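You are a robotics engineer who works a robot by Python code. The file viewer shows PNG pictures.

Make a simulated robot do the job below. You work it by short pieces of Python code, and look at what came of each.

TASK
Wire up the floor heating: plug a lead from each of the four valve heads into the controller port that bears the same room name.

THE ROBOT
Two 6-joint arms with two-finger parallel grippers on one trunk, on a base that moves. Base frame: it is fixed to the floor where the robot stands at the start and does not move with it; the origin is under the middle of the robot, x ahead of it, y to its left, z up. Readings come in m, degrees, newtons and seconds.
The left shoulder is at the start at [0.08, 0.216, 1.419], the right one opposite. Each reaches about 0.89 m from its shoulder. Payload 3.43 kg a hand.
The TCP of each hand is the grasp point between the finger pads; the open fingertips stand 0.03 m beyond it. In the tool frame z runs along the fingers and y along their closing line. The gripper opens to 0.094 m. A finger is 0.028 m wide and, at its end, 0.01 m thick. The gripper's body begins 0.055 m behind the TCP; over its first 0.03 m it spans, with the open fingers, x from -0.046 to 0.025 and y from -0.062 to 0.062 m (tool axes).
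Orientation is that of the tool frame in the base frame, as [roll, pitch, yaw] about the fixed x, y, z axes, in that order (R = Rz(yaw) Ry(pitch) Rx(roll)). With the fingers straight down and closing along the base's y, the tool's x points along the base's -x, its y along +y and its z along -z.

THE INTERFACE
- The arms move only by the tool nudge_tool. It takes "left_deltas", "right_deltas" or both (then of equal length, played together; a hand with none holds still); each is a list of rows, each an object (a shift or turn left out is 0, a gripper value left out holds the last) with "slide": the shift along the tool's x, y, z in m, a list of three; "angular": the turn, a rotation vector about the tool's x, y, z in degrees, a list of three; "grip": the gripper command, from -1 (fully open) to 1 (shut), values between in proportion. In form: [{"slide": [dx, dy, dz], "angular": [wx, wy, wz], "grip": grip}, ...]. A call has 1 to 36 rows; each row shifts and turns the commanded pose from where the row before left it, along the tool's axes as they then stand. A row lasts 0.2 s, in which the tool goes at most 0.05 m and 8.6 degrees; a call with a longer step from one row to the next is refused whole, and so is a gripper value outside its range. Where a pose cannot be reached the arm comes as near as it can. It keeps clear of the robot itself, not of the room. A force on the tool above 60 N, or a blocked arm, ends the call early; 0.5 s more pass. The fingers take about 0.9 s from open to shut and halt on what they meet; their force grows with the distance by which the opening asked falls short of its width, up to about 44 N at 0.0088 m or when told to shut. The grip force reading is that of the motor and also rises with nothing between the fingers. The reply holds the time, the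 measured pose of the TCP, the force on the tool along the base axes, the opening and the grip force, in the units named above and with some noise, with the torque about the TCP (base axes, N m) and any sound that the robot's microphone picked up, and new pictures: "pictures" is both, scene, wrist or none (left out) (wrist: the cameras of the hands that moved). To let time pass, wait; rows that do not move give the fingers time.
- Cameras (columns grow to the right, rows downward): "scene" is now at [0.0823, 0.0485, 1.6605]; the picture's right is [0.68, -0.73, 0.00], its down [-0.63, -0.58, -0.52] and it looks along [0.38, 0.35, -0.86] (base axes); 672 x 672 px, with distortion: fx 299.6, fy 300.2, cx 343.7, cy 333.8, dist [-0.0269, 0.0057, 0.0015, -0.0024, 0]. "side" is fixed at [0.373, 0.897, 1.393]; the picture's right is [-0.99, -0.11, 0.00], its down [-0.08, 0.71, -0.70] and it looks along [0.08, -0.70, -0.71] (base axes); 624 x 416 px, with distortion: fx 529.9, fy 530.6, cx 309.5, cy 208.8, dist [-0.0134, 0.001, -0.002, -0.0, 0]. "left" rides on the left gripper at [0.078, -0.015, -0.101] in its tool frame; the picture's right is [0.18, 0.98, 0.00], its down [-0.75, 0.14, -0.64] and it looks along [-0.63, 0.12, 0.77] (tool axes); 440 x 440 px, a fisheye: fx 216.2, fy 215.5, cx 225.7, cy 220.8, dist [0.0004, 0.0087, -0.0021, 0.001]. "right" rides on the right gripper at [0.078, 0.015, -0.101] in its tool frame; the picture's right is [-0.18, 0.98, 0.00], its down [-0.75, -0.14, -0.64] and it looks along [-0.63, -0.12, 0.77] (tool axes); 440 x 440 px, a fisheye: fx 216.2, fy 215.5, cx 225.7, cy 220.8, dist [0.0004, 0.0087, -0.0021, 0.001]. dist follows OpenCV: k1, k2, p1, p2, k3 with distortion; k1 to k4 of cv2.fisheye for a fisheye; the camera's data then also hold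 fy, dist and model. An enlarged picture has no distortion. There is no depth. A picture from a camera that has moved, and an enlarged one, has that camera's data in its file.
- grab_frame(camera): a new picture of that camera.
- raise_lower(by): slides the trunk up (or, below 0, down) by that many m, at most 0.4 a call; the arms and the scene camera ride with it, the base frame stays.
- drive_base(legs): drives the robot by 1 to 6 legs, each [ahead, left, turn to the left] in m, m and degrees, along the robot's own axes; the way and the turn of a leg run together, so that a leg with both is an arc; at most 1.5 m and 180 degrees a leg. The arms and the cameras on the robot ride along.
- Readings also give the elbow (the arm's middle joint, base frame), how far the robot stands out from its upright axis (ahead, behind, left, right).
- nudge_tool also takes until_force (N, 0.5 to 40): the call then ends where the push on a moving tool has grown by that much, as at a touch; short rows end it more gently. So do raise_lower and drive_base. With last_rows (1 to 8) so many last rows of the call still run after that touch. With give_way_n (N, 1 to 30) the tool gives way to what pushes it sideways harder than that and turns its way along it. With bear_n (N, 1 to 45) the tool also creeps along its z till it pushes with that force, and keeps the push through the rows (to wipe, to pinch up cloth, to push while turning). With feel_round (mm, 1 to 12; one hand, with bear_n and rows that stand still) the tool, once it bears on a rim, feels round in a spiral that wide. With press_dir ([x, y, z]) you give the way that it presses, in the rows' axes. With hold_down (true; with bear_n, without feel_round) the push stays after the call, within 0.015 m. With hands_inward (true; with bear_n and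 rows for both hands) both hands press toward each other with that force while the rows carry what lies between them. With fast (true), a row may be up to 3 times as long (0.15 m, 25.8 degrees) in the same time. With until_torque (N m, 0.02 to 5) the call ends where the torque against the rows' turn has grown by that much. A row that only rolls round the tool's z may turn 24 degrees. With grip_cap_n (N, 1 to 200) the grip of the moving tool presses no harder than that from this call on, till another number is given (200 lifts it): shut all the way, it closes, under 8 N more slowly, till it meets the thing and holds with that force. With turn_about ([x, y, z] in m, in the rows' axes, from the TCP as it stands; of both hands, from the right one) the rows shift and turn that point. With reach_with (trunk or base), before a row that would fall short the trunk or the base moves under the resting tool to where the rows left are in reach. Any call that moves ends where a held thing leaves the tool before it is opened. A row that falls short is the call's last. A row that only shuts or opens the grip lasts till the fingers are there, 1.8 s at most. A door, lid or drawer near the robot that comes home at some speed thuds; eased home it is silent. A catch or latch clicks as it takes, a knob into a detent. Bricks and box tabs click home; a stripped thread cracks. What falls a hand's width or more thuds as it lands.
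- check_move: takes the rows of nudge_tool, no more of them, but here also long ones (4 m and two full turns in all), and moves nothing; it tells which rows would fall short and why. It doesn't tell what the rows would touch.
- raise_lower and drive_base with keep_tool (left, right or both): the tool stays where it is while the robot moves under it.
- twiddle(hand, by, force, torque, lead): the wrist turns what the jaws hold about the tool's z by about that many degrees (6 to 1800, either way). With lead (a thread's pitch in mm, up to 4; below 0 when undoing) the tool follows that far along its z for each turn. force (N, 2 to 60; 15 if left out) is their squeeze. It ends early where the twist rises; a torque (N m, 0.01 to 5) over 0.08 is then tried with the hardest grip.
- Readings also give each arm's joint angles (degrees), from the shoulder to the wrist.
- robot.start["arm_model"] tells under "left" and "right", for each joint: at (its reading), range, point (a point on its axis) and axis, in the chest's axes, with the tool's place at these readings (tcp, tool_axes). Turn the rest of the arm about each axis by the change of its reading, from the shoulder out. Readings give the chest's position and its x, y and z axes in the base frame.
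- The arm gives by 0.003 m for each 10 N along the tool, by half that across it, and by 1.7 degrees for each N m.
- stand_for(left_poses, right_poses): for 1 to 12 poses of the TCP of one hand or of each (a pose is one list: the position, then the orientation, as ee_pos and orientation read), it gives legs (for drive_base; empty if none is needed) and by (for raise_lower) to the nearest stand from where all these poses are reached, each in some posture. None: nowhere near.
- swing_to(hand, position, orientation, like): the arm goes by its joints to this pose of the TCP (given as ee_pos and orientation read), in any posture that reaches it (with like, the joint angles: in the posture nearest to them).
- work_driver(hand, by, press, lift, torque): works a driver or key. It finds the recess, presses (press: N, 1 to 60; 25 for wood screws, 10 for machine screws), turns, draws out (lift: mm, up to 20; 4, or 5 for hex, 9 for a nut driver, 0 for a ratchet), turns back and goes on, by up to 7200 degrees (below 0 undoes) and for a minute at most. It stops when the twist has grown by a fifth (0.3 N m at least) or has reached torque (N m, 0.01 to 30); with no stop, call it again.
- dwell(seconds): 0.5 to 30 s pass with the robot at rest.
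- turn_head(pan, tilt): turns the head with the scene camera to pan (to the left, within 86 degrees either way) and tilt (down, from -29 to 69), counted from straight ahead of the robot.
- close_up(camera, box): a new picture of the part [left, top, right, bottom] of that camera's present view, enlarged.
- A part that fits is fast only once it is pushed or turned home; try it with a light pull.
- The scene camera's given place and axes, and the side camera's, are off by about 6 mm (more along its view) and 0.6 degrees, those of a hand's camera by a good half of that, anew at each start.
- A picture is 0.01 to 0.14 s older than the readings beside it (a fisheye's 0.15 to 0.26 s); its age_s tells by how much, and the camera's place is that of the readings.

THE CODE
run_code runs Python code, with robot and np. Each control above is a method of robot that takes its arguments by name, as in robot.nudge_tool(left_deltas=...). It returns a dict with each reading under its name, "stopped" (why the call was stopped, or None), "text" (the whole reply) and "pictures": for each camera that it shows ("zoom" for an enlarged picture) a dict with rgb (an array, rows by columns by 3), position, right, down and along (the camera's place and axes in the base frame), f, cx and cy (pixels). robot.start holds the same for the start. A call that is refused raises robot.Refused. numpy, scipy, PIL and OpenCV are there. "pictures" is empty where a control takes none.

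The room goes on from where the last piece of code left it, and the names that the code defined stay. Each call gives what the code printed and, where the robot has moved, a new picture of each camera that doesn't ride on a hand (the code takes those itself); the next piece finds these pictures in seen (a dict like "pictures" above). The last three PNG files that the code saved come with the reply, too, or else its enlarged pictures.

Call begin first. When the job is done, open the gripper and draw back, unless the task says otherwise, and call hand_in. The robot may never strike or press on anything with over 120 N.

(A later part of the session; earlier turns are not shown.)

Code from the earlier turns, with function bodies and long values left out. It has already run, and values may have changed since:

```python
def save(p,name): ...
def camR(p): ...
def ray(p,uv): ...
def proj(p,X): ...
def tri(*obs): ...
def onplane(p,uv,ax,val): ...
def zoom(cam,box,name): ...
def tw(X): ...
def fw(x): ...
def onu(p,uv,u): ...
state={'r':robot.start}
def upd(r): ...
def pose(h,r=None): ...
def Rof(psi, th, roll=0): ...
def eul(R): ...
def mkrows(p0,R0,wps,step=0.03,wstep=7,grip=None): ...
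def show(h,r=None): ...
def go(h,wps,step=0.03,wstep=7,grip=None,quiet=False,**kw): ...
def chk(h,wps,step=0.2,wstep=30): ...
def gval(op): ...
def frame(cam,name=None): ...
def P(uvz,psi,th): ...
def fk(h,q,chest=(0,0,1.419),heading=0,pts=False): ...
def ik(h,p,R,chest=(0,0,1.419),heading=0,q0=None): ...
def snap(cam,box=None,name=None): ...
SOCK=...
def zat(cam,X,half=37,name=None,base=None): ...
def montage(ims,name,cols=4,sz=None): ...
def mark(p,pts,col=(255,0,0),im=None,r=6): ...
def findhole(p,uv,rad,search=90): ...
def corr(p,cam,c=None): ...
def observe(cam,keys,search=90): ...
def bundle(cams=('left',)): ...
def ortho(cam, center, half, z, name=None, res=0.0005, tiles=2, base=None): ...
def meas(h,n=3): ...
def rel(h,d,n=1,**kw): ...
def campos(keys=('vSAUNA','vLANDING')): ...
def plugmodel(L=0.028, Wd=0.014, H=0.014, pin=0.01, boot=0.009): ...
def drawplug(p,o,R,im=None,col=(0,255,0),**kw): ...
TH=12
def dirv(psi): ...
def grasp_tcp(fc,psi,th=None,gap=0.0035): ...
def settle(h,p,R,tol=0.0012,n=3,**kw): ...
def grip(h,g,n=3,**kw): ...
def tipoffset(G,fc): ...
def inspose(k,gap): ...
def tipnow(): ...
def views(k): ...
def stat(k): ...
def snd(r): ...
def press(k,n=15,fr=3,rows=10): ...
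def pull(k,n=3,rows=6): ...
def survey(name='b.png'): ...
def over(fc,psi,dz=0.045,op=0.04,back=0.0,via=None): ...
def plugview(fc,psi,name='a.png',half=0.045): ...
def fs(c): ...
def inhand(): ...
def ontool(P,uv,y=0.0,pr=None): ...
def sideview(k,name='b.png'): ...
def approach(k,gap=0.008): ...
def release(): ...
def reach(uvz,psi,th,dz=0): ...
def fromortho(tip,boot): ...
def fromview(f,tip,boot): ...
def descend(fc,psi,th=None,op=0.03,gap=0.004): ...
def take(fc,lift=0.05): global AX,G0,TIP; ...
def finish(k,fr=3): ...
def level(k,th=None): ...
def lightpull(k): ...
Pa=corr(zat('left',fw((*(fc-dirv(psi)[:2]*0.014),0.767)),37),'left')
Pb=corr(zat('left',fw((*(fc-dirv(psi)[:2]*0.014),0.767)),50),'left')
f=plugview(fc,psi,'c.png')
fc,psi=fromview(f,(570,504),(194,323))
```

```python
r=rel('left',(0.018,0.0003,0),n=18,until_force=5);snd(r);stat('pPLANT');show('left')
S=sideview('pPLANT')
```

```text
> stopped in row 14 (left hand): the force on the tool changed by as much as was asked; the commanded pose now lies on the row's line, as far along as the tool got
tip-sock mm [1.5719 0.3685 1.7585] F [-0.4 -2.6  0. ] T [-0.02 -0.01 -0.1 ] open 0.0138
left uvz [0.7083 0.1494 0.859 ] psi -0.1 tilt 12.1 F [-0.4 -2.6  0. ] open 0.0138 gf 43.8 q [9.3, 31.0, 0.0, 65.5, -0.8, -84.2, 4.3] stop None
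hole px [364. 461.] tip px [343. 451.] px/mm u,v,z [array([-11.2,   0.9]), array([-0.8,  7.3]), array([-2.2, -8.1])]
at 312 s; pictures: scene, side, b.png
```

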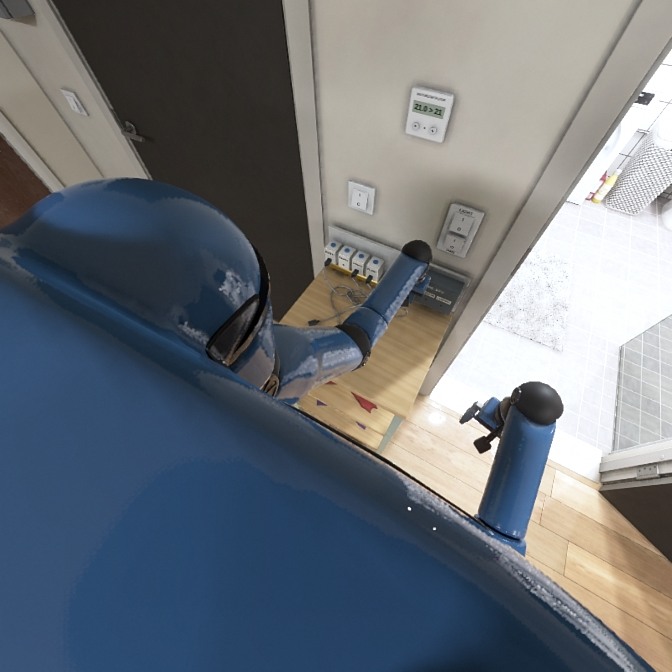

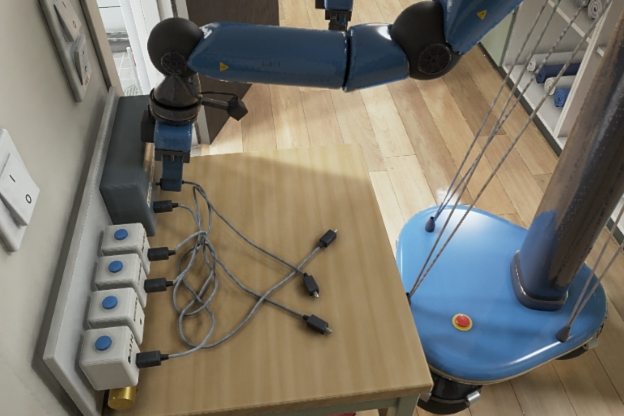

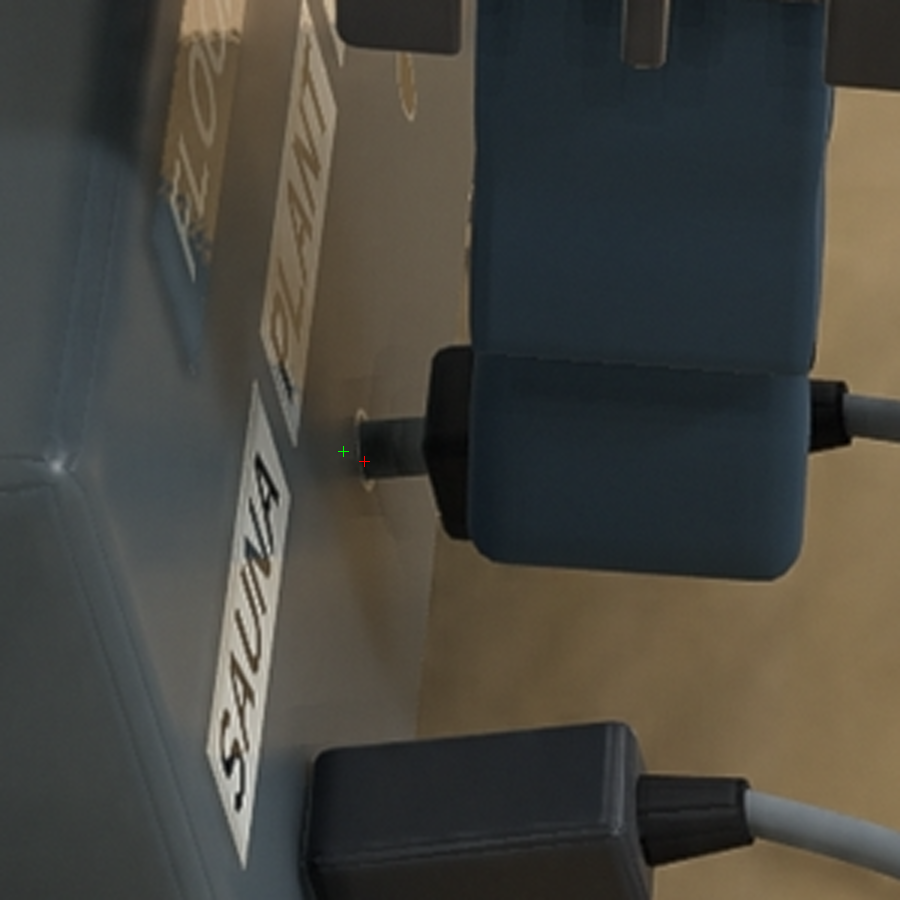

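```python
def push(k,d=0.014,n=24,f=17):
    F=tw(state['r']['left_ft_force']);lat=np.clip(F*0.0003,-0.001,0.001);lat[0]=0
    rel('left',lat)
    r=rel('left',(d,0,0),n=n,until_force=f);snd(r);stat(k);show('left');return 'snap' in r['text']
def done(k):
    lightpull(k)
    if (tw(tipnow())-SOCK[k])[0]>0.004:
        release();survey()
    sideview(k,'a.png')
if push('pPLANT'): done('pPLANT')
else: sideview('pPLANT','a.png')
```

```text
> heard: snap
tip-sock mm [ 8.207  -0.2242  1.1553] F [-14.6  -3.3   3. ] T [-0.04  0.27 -0.06] open 0.0138
left uvz [0.7152 0.1488 0.8588] psi -0.0 tilt 11.4 F [-14.6  -3.3   3. ] open 0.0138 gf 44.1 q [9.4, 33.4, 0.0, 61.3, -0.7, -83.4, 4.3] stop None
tip-sock mm [ 8.1882 -0.1693  1.2744] F [ 5.9 -1.9 -4.3] T [-0.02 -0.03 -0.07] open 0.0138
left uvz [0.7145 0.1509 0.8592] psi -0.0 tilt 12.1 F [-0.1  0.6  0.6] open 0.0316 gf 0.0 q [9.3, 32.3, 0.0, 63.3, -0.8, -83.5, 4.3] stop None
left uvz [0.706  0.1507 0.9046] psi -0.0 tilt 12.2 F [-0.4  0.6 -0.3] open 0.0316 gf 0.0 q [9.4, 31.1, 0.0, 73.5, -0.7, -92.5, 4.1] stop None
left uvz [0.6016 0.2472 0.9221] psi 0.3 tilt 12.0 F [0.4 0.2 0.9] open 0.0936 gf 0.1 q [21.0, 15.9, 0.0, 100.8, 1.5, -104.9, -6.6] stop None
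hole px [364. 461.] tip px [1449.  573.] px/mm u,v,z [array([-11.2,   0.9]), array([-0.8,  7.3]), array([-2.2, -8.1])]
at 330 s; pictures: scene, side, b.png, a.png
```

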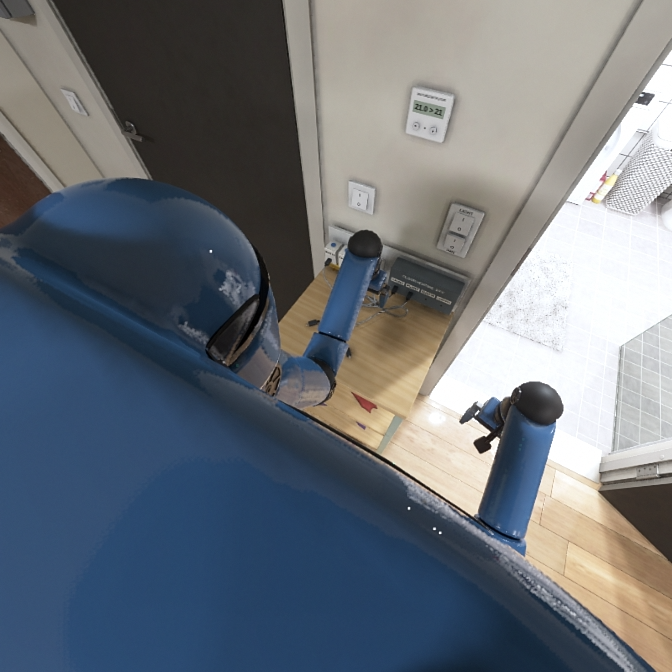

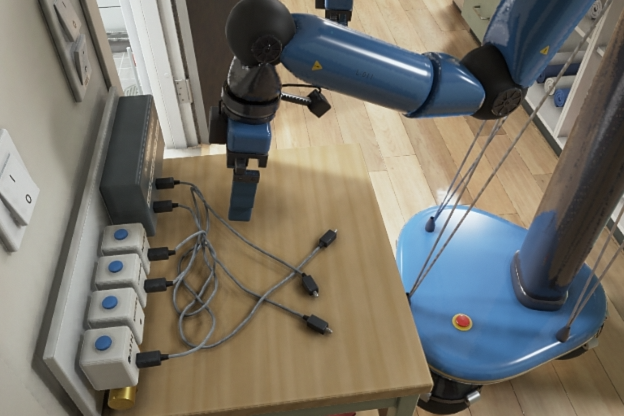

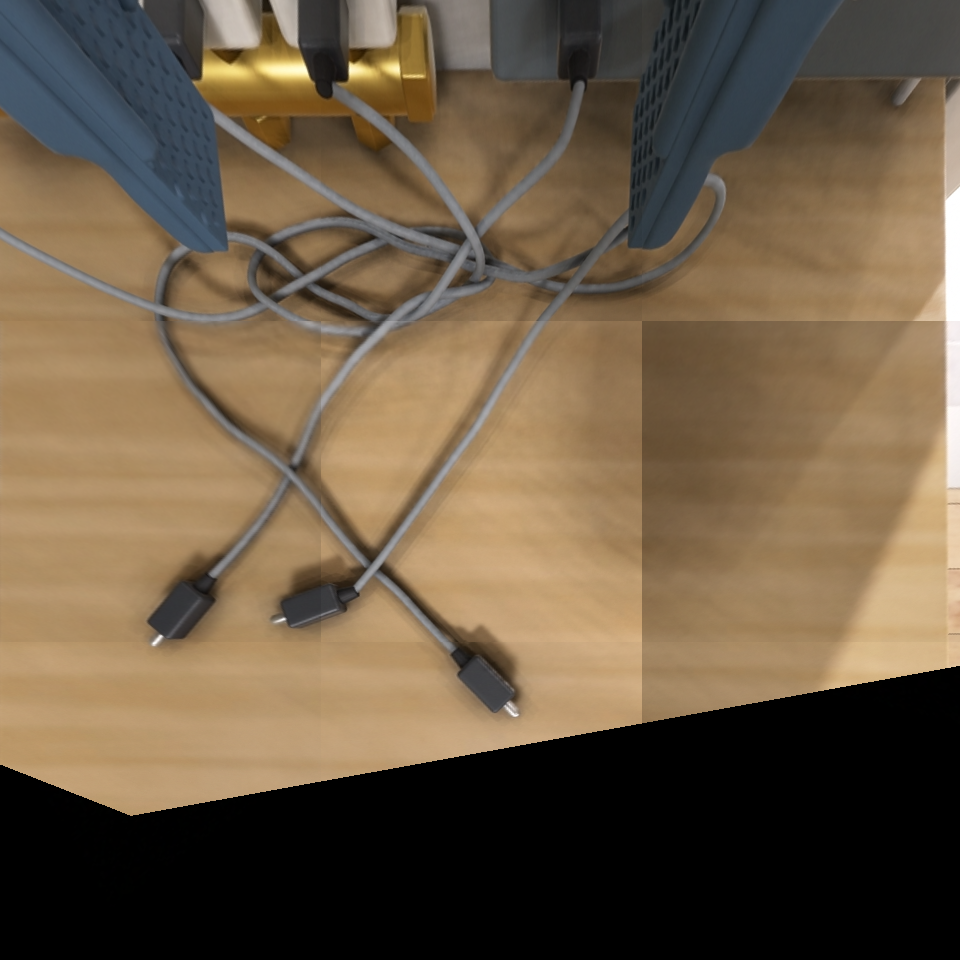

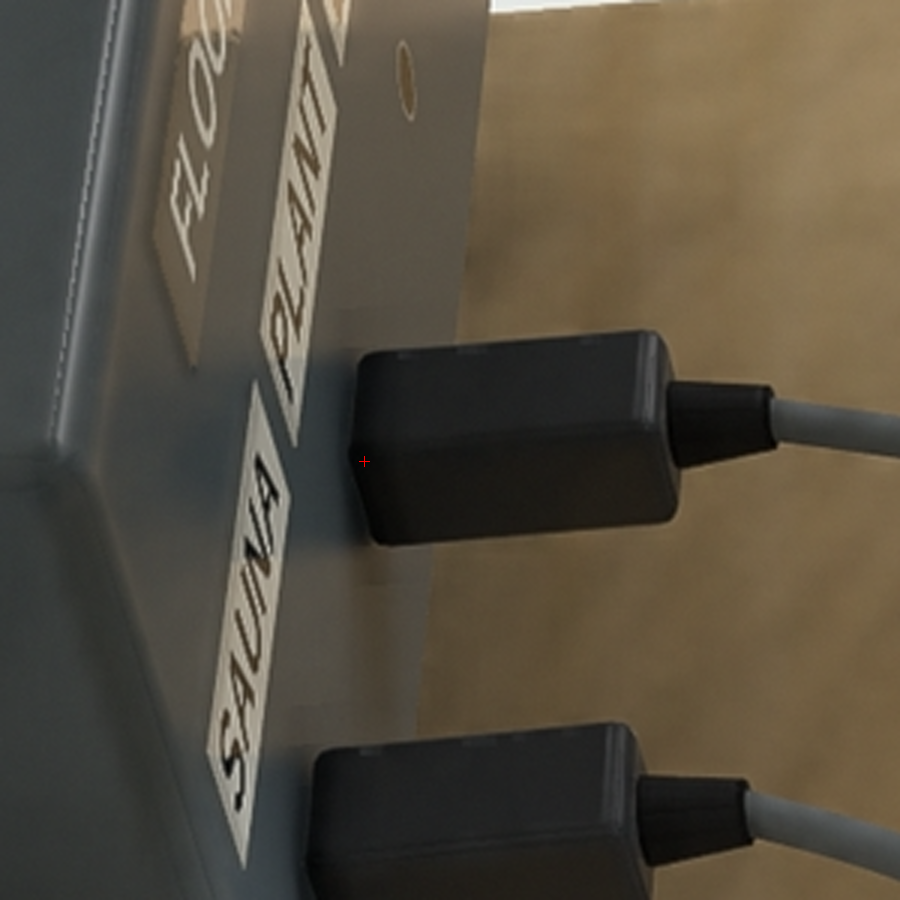

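```python
fc,psi=fromortho((272,621),(357,592));print(fc,psi)
print(reach(grasp_tcp(fc,psi)+[0,0,0.09],psi,12),reach(grasp_tcp(fc,psi),psi,12))
go('left',[(fw((0.58,0.26,0.885)),Rof(0,12))])
over(fc,psi)
f=plugview(fc,psi,'c.png')
S=corr(zat('side',fw((*(fc-dirv(psi)[:2]*0.014),0.767)),36,'a.png'),'side')
```

```text
len 0.04490545623863542
[0.5127 0.3345] 108.83843355798085
(array([  25.,   11.,  100.,  -13., -112.,   93.]), 0.0) (array([ 25.,   9.,  86., -12., -97.,  96.]), 0.0)
left uvz [0.5767 0.2606 0.8842] psi -0.2 tilt 12.1 F [-0.3 -0.3 -1.1] open 0.0936 gf 0.1 q [23.4, 10.3, 0.0, 101.2, 1.8, -99.5, -9.5] stop None
left uvz [0.5195 0.3118 0.8359] psi 109.0 tilt 12.1 F [ 0.1  1.  -0.4] open 0.0397 gf 0.1 q [25.0, 9.2, 0.0, 94.1, -12.2, -104.6, 94.7] stop None
at 336 s; pictures: scene, side, c.png, a.png
```

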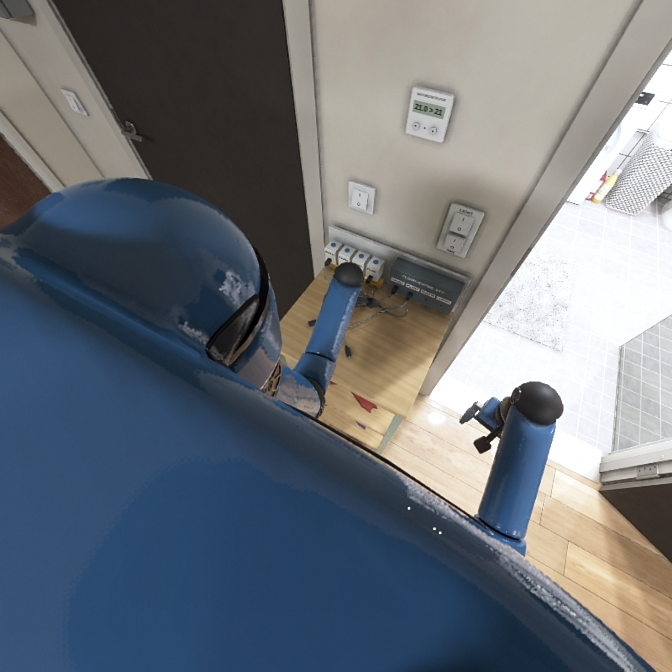

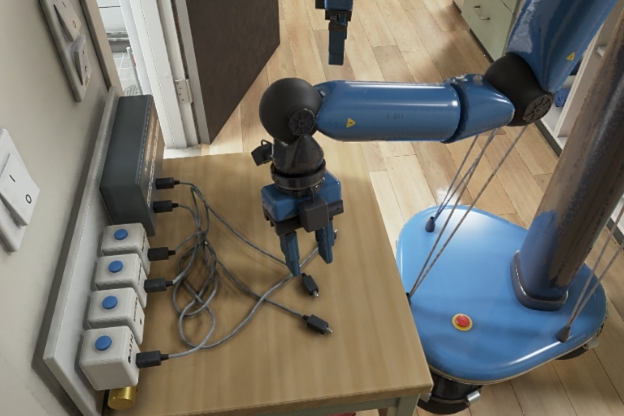

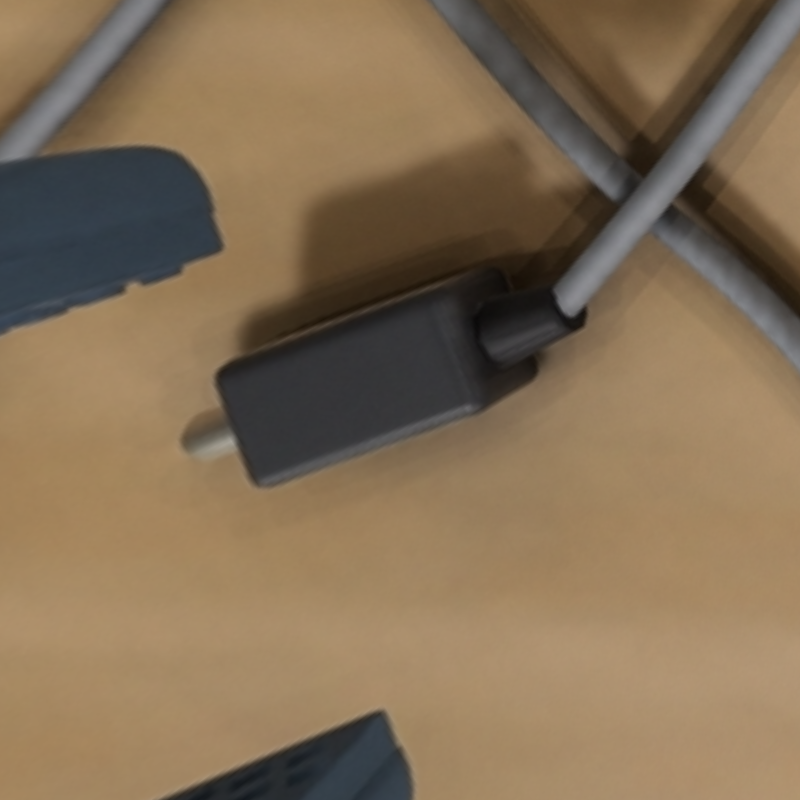

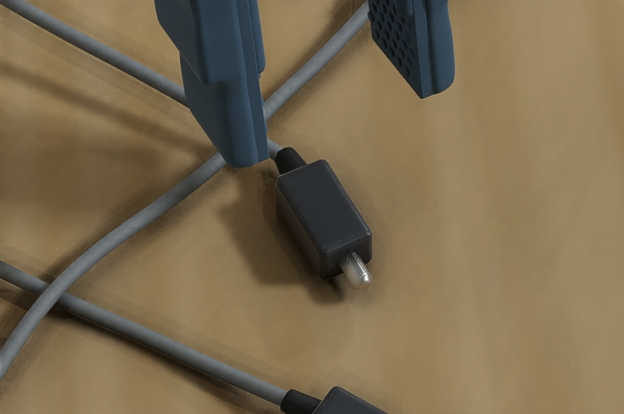

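```python
fc,psi=fromview(f,(181,444),(572,306))
descend(fc,psi,op=0.024);
```

```text
len 0.046646819626315325 fc [0.5158 0.336 ] psi 109.44003482817622
left uvz [0.5238 0.3144 0.8108] psi 109.4 tilt 11.9 F [ 0.1 -0.3  0.4] open 0.0236 gf 0.0 q [25.1, 9.6, 0.0, 88.8, -12.0, -99.8, 96.0] stop None
stopped in row 14 (left hand): the force on the tool changed by as much as was asked; the commanded pose now lies on the row's line, as far along as the tool got
left uvz [0.5227 0.314  0.7921] psi 109.4 tilt 11.9 F [ 0.1 -1.3  1.1] open 0.0236 gf 0.1 q [25.3, 9.7, 0.0, 85.6, -11.9, -96.7, 96.5] stop None
aim [0.5238 0.3135 0.7923]
at 343 s; pictures: scene, side, a.png
```

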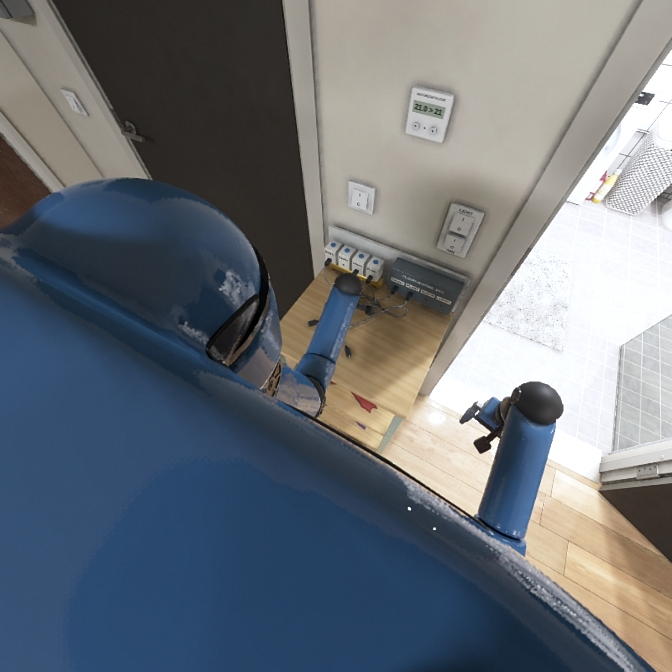

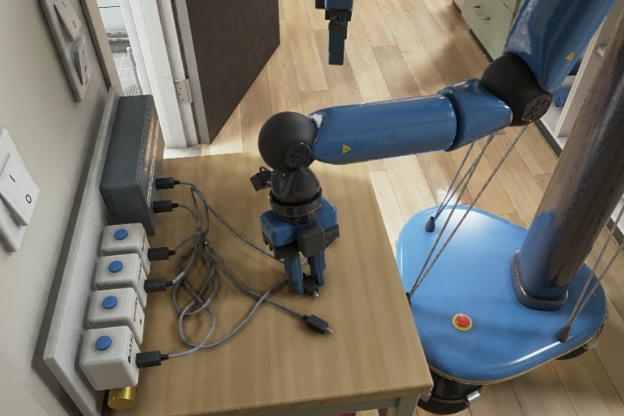

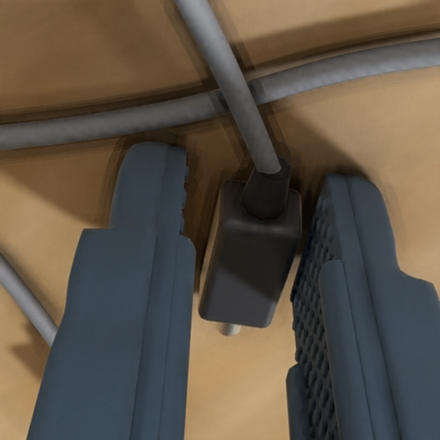

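```python
take(fc,lift=0.06)
print(reach((0.56,0.2,0.90),90,12),reach((0.60,0.1,0.90),40,12),reach((0.72,0.045,0.86),0,10))
go('left',[(fw((0.56,0.22,0.89)),Rof(90,TH)),(fw((0.59,0.12,0.895)),Rof(45,TH)),(fw((0.62,0.06,0.88)),Rof(0,TH))],step=0.015,wstep=5)
upd(robot.dwell(seconds=0.6))
zoom('side',[110,110,310,290],'a.png');frame('left','c.png');
```

```text
left uvz [0.5231 0.3146 0.7923] psi 109.5 tilt 11.9 F [-0.3  0.3 -0.7] open 0.0134 gf 44.4 q [25.3, 9.9, 0.0, 85.5, -11.8, -97.2, 96.4] stop None
front face ahead of TCP 0.022640219968631817 below 0.02529999999999999
[-0.0267 -0.0003  0.0315] [-0.9785 -0.0018  0.2062]
left uvz [0.5232 0.3161 0.8528] psi 109.5 tilt 11.9 F [-0.3  0.6 -0.3] open 0.0134 gf 44.3 q [25.5, 10.6, 0.0, 95.4, -12.3, -107.6, 94.0] stop None
(array([   9.,   14.,   98.,  -13., -113.,   89.]), 0.0) (array([  -1.,   18.,   94.,  -10., -104.,   52.]), 0.0) (array([ -1.,  39.,  52.,  -3., -81.,  15.]), 0.0)
left uvz [0.6203 0.057  0.8803] psi -0.1 tilt 12.2 F [0.4 0.3 0.2] open 0.0134 gf 44.4 q [-3.0, 19.2, 0.0, 88.1, -3.5, -95.6, 15.9] stop None
at 354 s; pictures: scene, side, b.png, a.png, c.png
```

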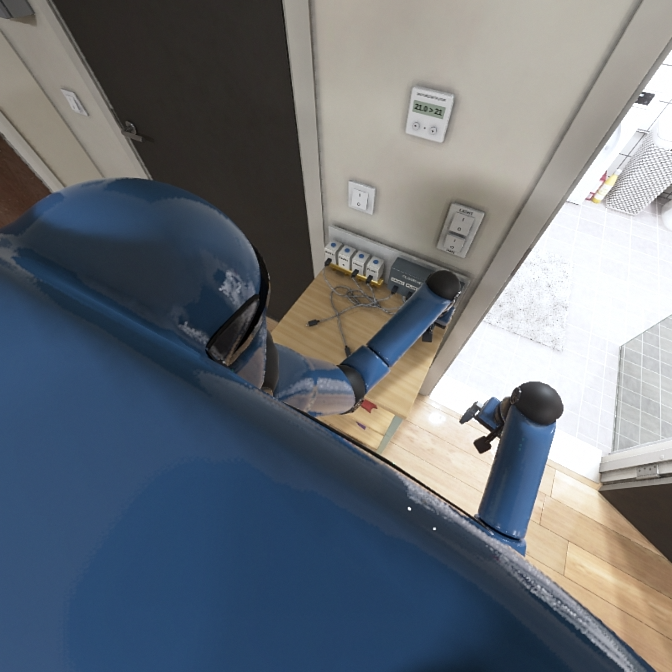

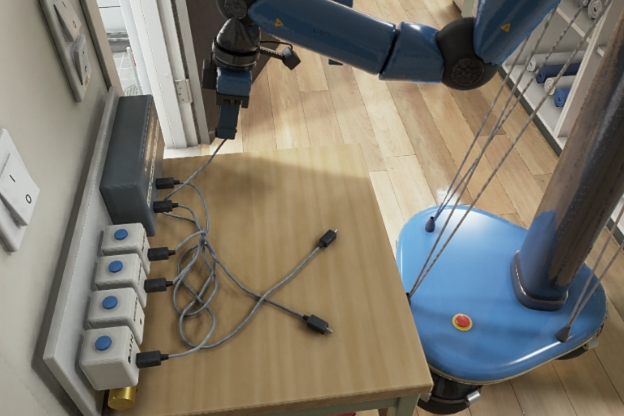

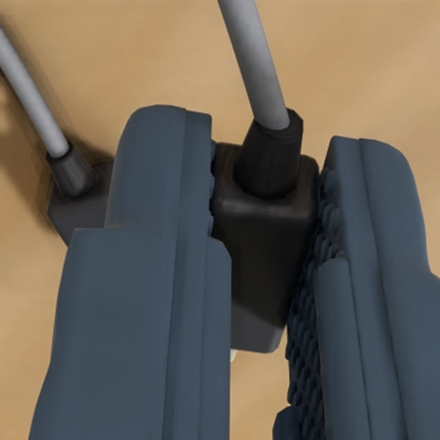

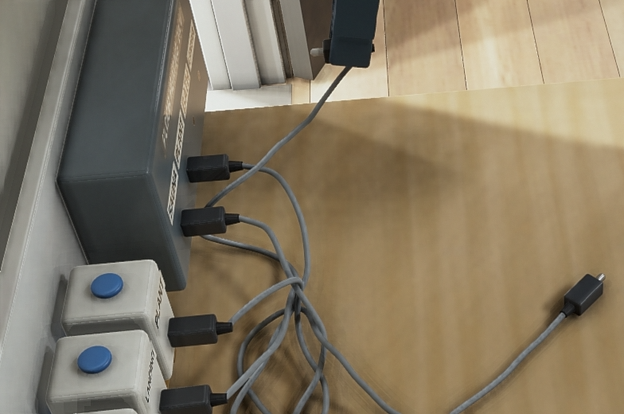

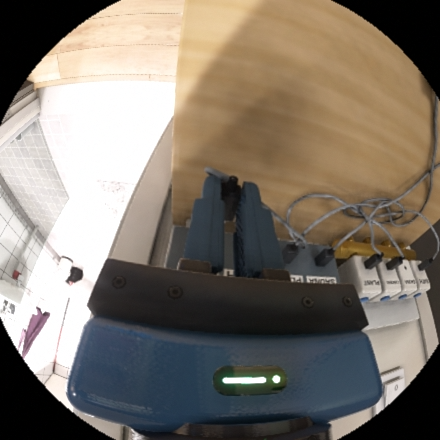

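```python
TIP=np.array([-0.0275,0,0.0313])
approach('pLANDING',0.010);S=sideview('pLANDING')
zoom('side',[110,110,270,250],'a.png');
```

```text
left uvz [0.6962 0.0466 0.8577] psi 0.1 tilt 12.0 F [-0.4  0.6  0.2] open 0.0134 gf 44.3 q [-1.8, 32.4, 0.0, 63.0, -3.2, -83.7, 15.4] stop None
left uvz [0.6965 0.046  0.857 ] psi 0.0 tilt 12.0 F [-0.8 -0.2 -0.2] open 0.0134 gf 43.9 q [-1.8, 32.3, 0.0, 63.1, -3.2, -83.8, 15.5] stop None
tip-sock mm [-9.6888  0.6262 -0.7251] F [-0.9  0.3 -0.6] T [0.01 0.01 0.02] open 0.0134
hole px [376. 464.] tip px [476. 467.] px/mm u,v,z [array([-10.3,   0.8]), array([-0.7,  6.2]), array([-2., -8.])]
at 359 s; pictures: scene, side, b.png, a.png
```

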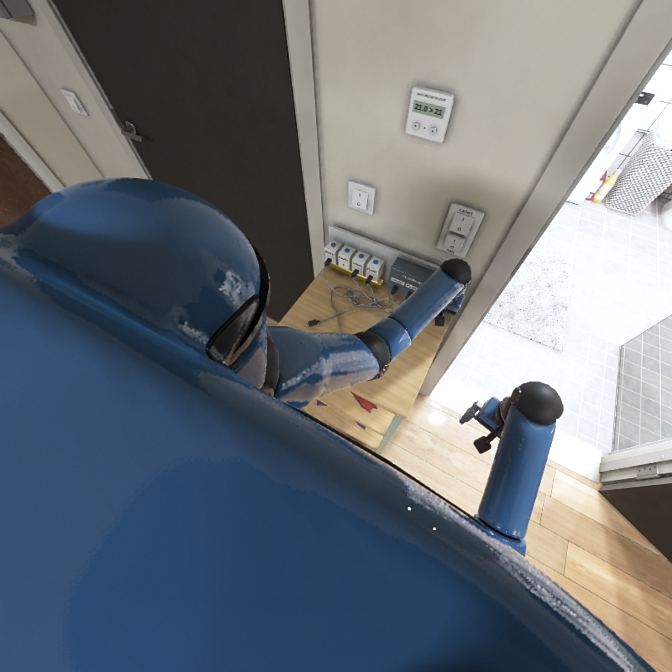

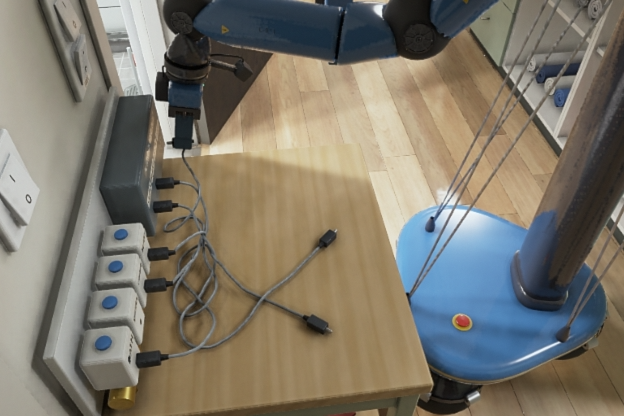

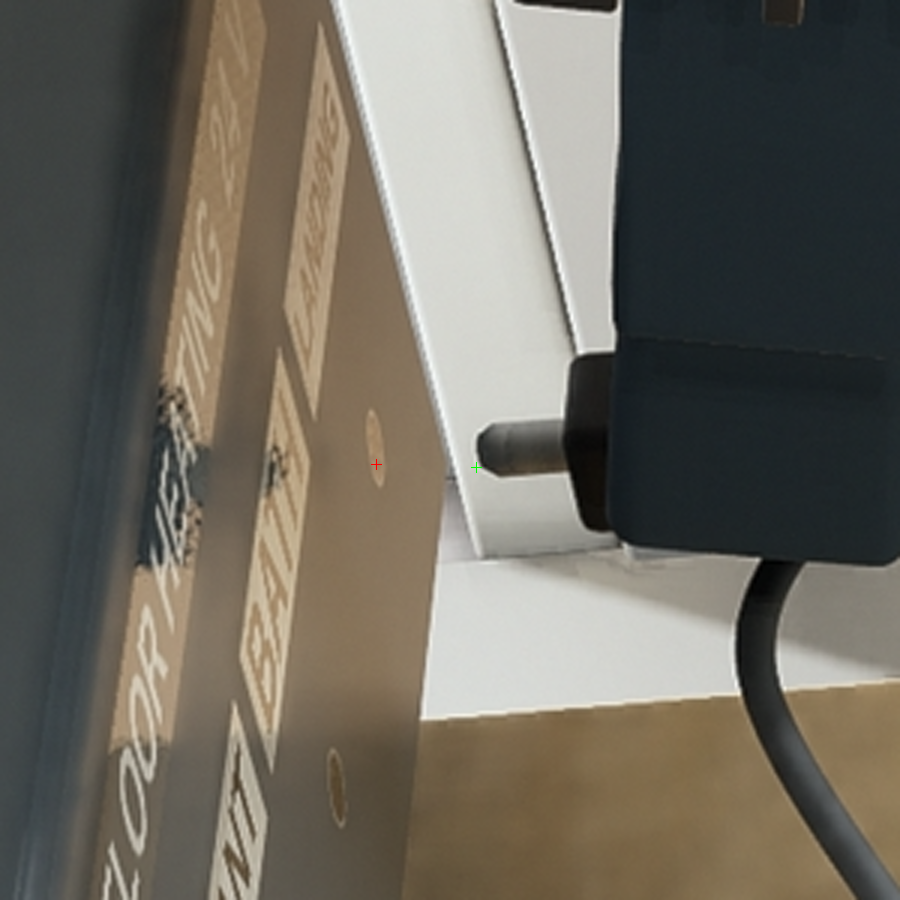

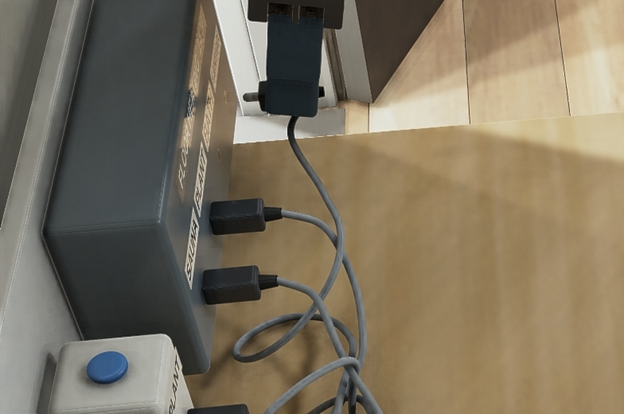

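```python
rel('left',(0,-0.0004,0.0011))
r=rel('left',(0.018,0,0),n=18,until_force=5);snd(r);stat('pLANDING');show('left')
S=sideview('pLANDING')
```

```text
> stopped in row 15 (left hand): the force on the tool changed by as much as was asked; the commanded pose now lies on the row's line, as far along as the tool got
tip-sock mm [ 0.0609 -0.2511  0.8425] F [-0.9 -4.1 -2. ] T [-0.13  0.1  -0.14] open 0.0134
left uvz [0.7065 0.0454 0.8589] psi -0.2 tilt 11.6 F [-0.9 -4.1 -2. ] open 0.0134 gf 43.7 q [-1.3, 34.7, 0.0, 59.2, -2.7, -82.5, 14.8] stop None
hole px [376. 464.] tip px [374. 456.] px/mm u,v,z [array([-10.3,   0.8]), array([-0.7,  6.2]), array([-2., -8.])]
at 364 s; pictures: scene, side, b.png
```

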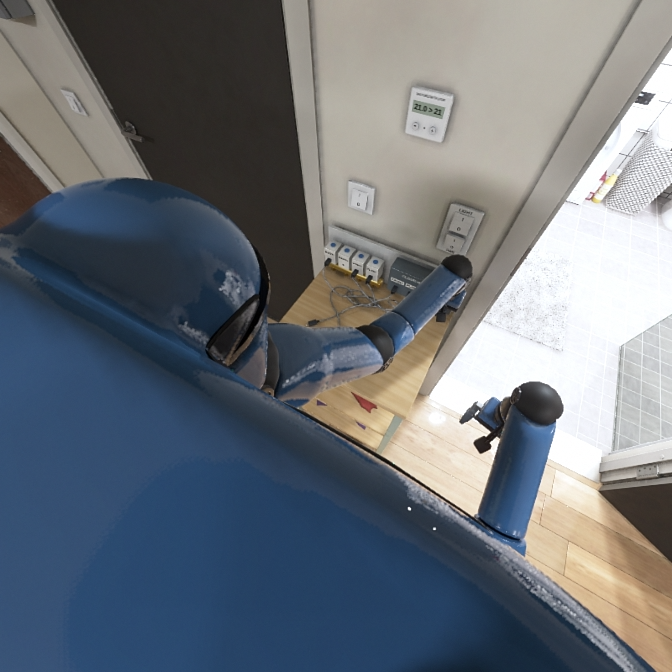

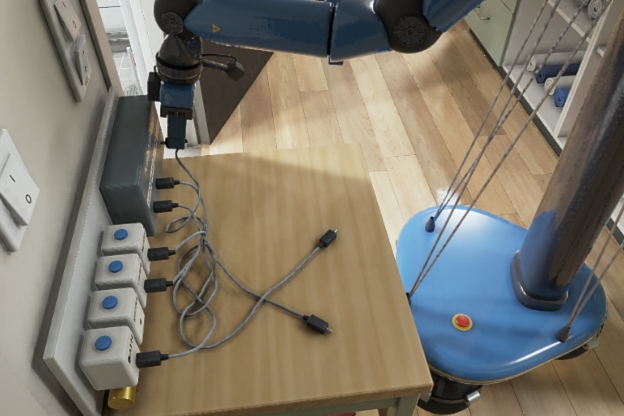

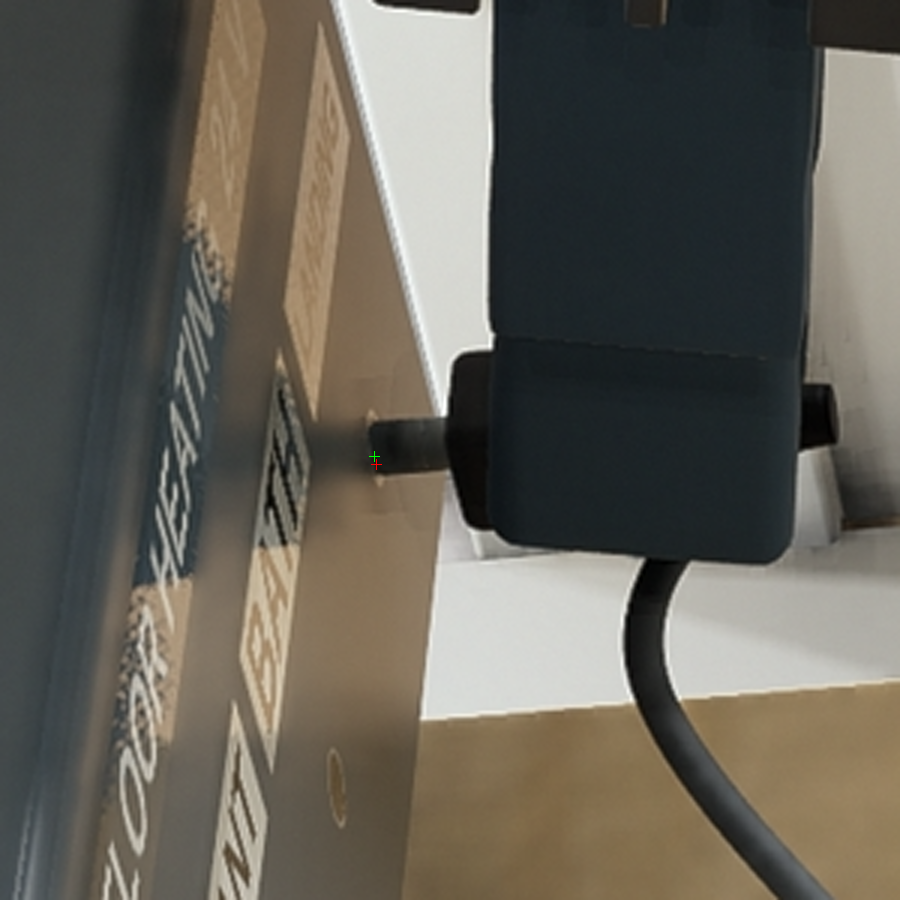

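```python
rel('left',(0,-0.0015,-0.0007));stat('pLANDING')
r=rel('left',(0.005,0,0),n=8,until_force=5);snd(r);stat('pLANDING');show('left')
S=sideview('pLANDING')
```

```text
tip-sock mm [ 0.048  -0.3678  0.8167] F [ 0.3 -2.   1.2] T [-0.06 -0.01 -0.06] open 0.0134
tip-sock mm [ 2.6889 -0.4696  0.5844] F [-3.4 -1.   1.4] T [-0.01  0.15 -0.03] open 0.0134
left uvz [0.7091 0.0449 0.8587] psi -0.1 tilt 11.5 F [-3.4 -1.   1.4] open 0.0134 gf 43.8 q [-1.5, 35.3, 0.0, 58.1, -3.0, -82.2, 15.2] stop None
hole px [376. 464.] tip px [348. 459.] px/mm u,v,z [array([-10.3,   0.8]), array([-0.7,  6.2]), array([-2., -8.])]
at 368 s; pictures: scene, side, b.png
```

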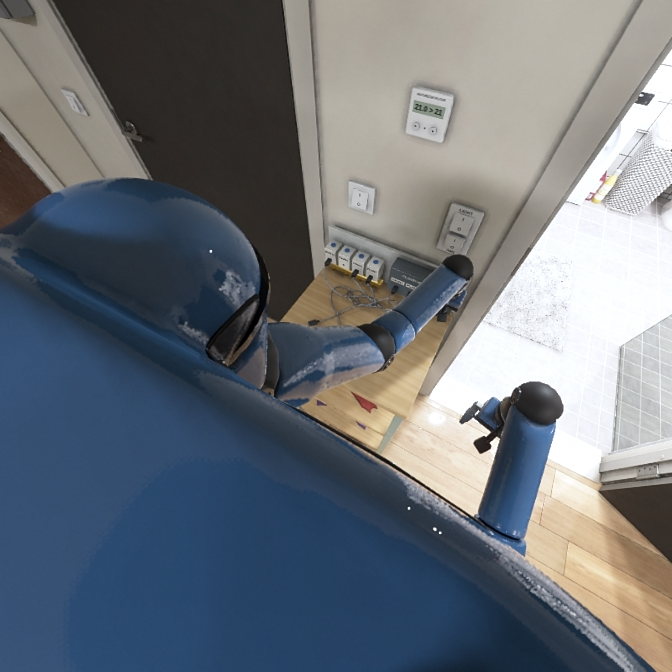

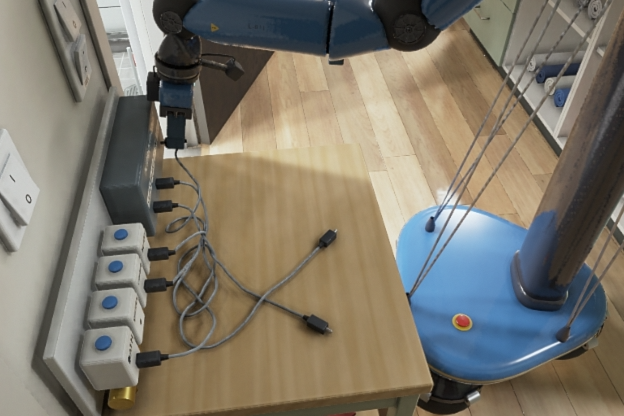

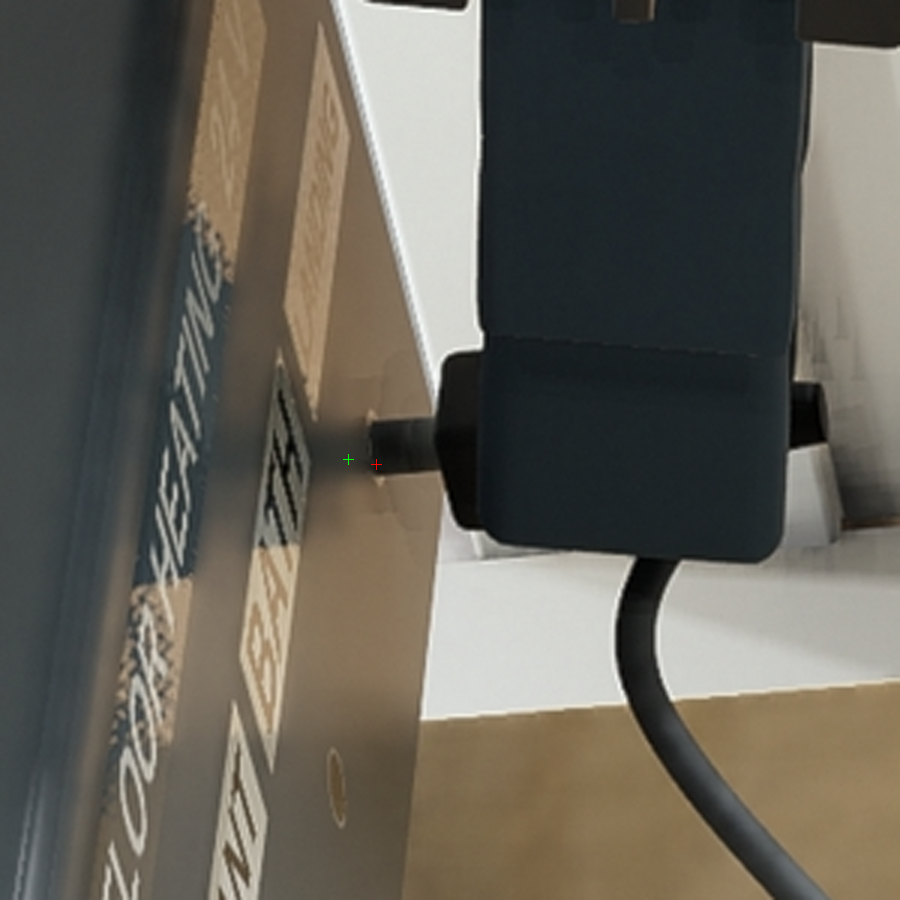

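```python
if push('pLANDING',d=0.012,n=22,f=15): done('pLANDING')
else: sideview('pLANDING','a.png')
```

```text
> heard: snap
tip-sock mm [ 9.173  -0.8208  0.6808] F [-17.2  -1.1   1.8] T [-0.03  0.24  0.05] open 0.0134
left uvz [0.7159 0.0445 0.8592] psi 0.0 tilt 10.8 F [-17.2  -1.1   1.8] open 0.0134 gf 44.0 q [-1.2, 38.0, 0.0, 53.2, -2.9, -80.9, 15.1] stop None
tip-sock mm [ 9.1051 -0.8004  0.8585] F [ 4.1 -0.1 -5.3] T [-0.02  0.03 -0.02] open 0.0134
left uvz [0.7158 0.0445 0.8594] psi -0.1 tilt 11.8 F [0.  0.5 0.7] open 0.0316 gf 0.1 q [-1.3, 36.6, 0.0, 55.9, -3.1, -81.1, 15.1] stop None
left uvz [0.7084 0.0447 0.9032] psi -0.1 tilt 11.8 F [-0.   0.7 -0.2] open 0.0316 gf 0.0 q [-1.6, 34.9, 0.0, 67.0, -3.1, -90.5, 14.9] stop None
left uvz [0.596  0.2496 0.9199] psi 0.2 tilt 11.9 F [-0.1  0.2 -0.3] open 0.0941 gf 0.0 q [21.5, 14.8, 0.0, 101.8, 1.7, -104.7, -7.1] stop None
hole px [376. 464.] tip px [1450. 1316.] px/mm u,v,z [array([-10.3,   0.8]), array([-0.7,  6.2]), array([-2., -8.])]
at 386 s; pictures: scene, side, b.png, a.png
```

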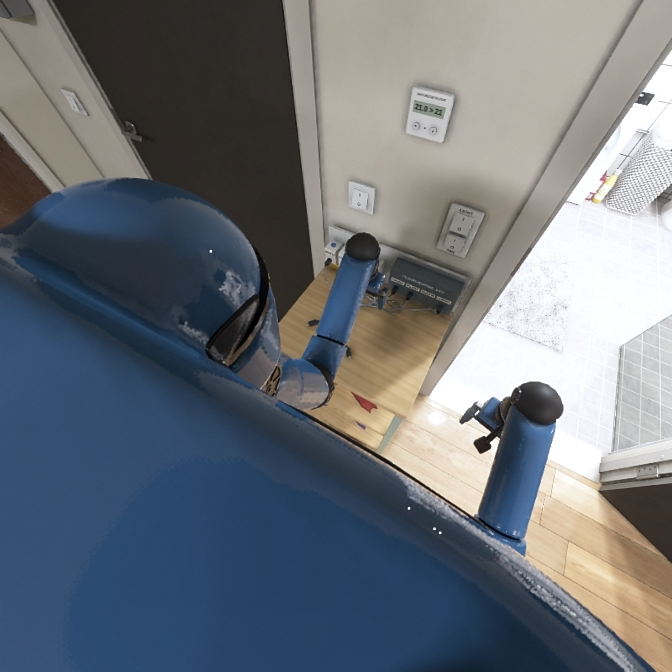

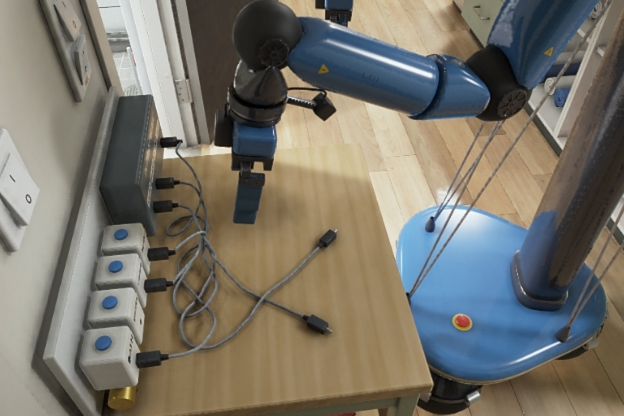

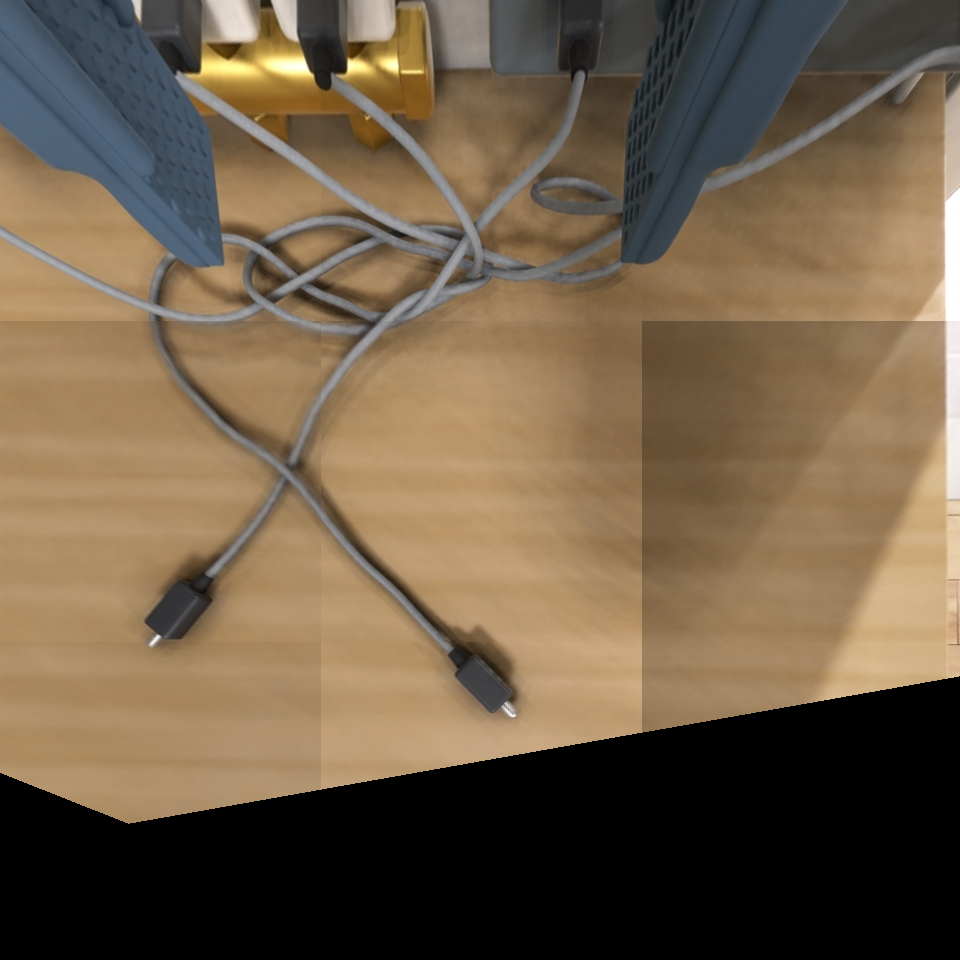

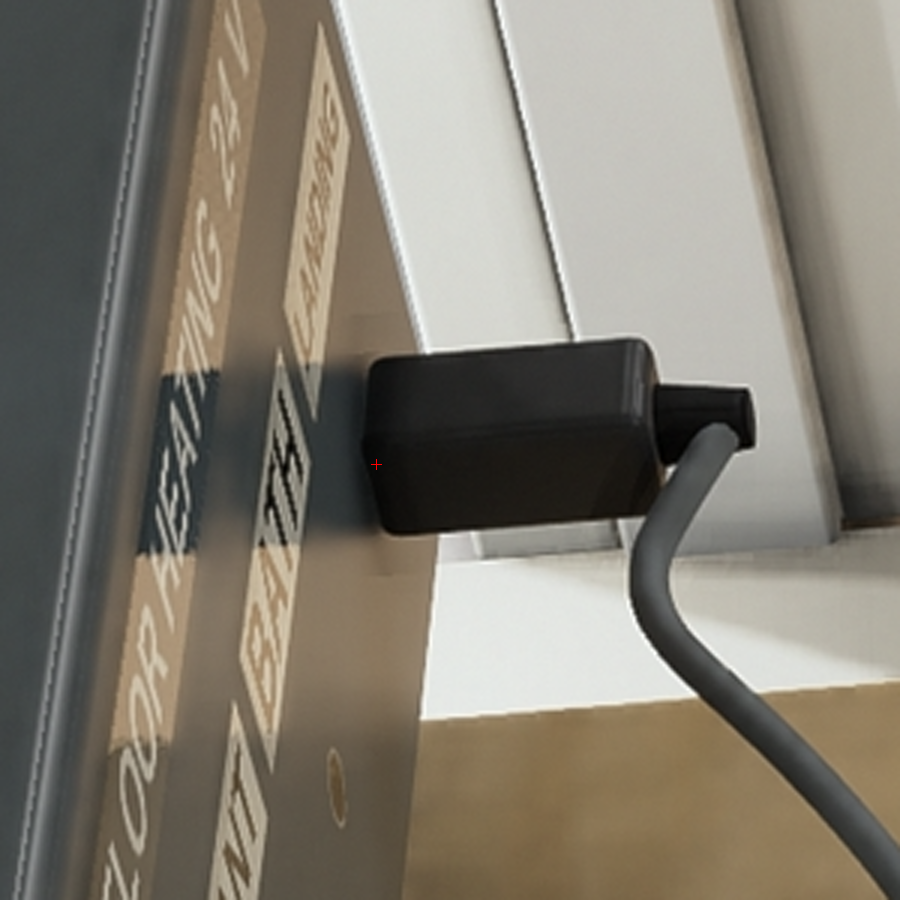

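```python
fc,psi=fromortho((516,715),(452,650));print(fc,psi)
print(reach(grasp_tcp(fc,psi)+[0,0,0.093],psi,12,0.06),reach(grasp_tcp(fc,psi),psi,12,0.06))
go('left',[(fw((0.56,0.25,0.86)),Rof(0,12))])
r=upd(robot.raise_lower(by=0.06));show('left')
go('left',[(fw((0.55,0.25,0.885)),Rof(0,12))])
over(fc,psi)
f=plugview(fc,psi,'c.png')
```

```text
len 0.045609757727924846
[0.4696 0.229 ] -135.4441444331119
(array([  26.,    7.,   95.,    7., -112., -146.]), 0.0) (array([  26.,    7.,   77.,    6.,  -95., -148.]), 0.0)
left uvz [0.5586 0.2499 0.8601] psi 0.2 tilt 11.8 F [-0.4  0.2 -0.3] open 0.0941 gf 0.0 q [22.3, 6.6, 0.0, 101.7, 1.7, -96.5, -8.1] stop None
left uvz [0.5588 0.2514 0.9187] psi 0.2 tilt 11.8 F [ 0.8  0.4 -0.4] open 0.0941 gf 0.1 q [22.3, 6.7, 0.0, 101.8, 1.7, -96.7, -8.1] stop None
left uvz [0.5528 0.2497 0.8875] psi -0.1 tilt 12.3 F [ 0.   0.1 -0.3] open 0.0941 gf 0.1 q [22.4, 4.6, 0.0, 98.5, 2.0, -91.0, -8.7] stop None
left uvz [0.4841 0.2441 0.839 ] psi -135.5 tilt 12.0 F [-0.6  0.2 -0.8] open 0.0404 gf 0.0 q [25.7, 6.0, 0.0, 88.2, 6.3, -104.3, -146.4] stop None
at 395 s; pictures: scene, side, c.png
```

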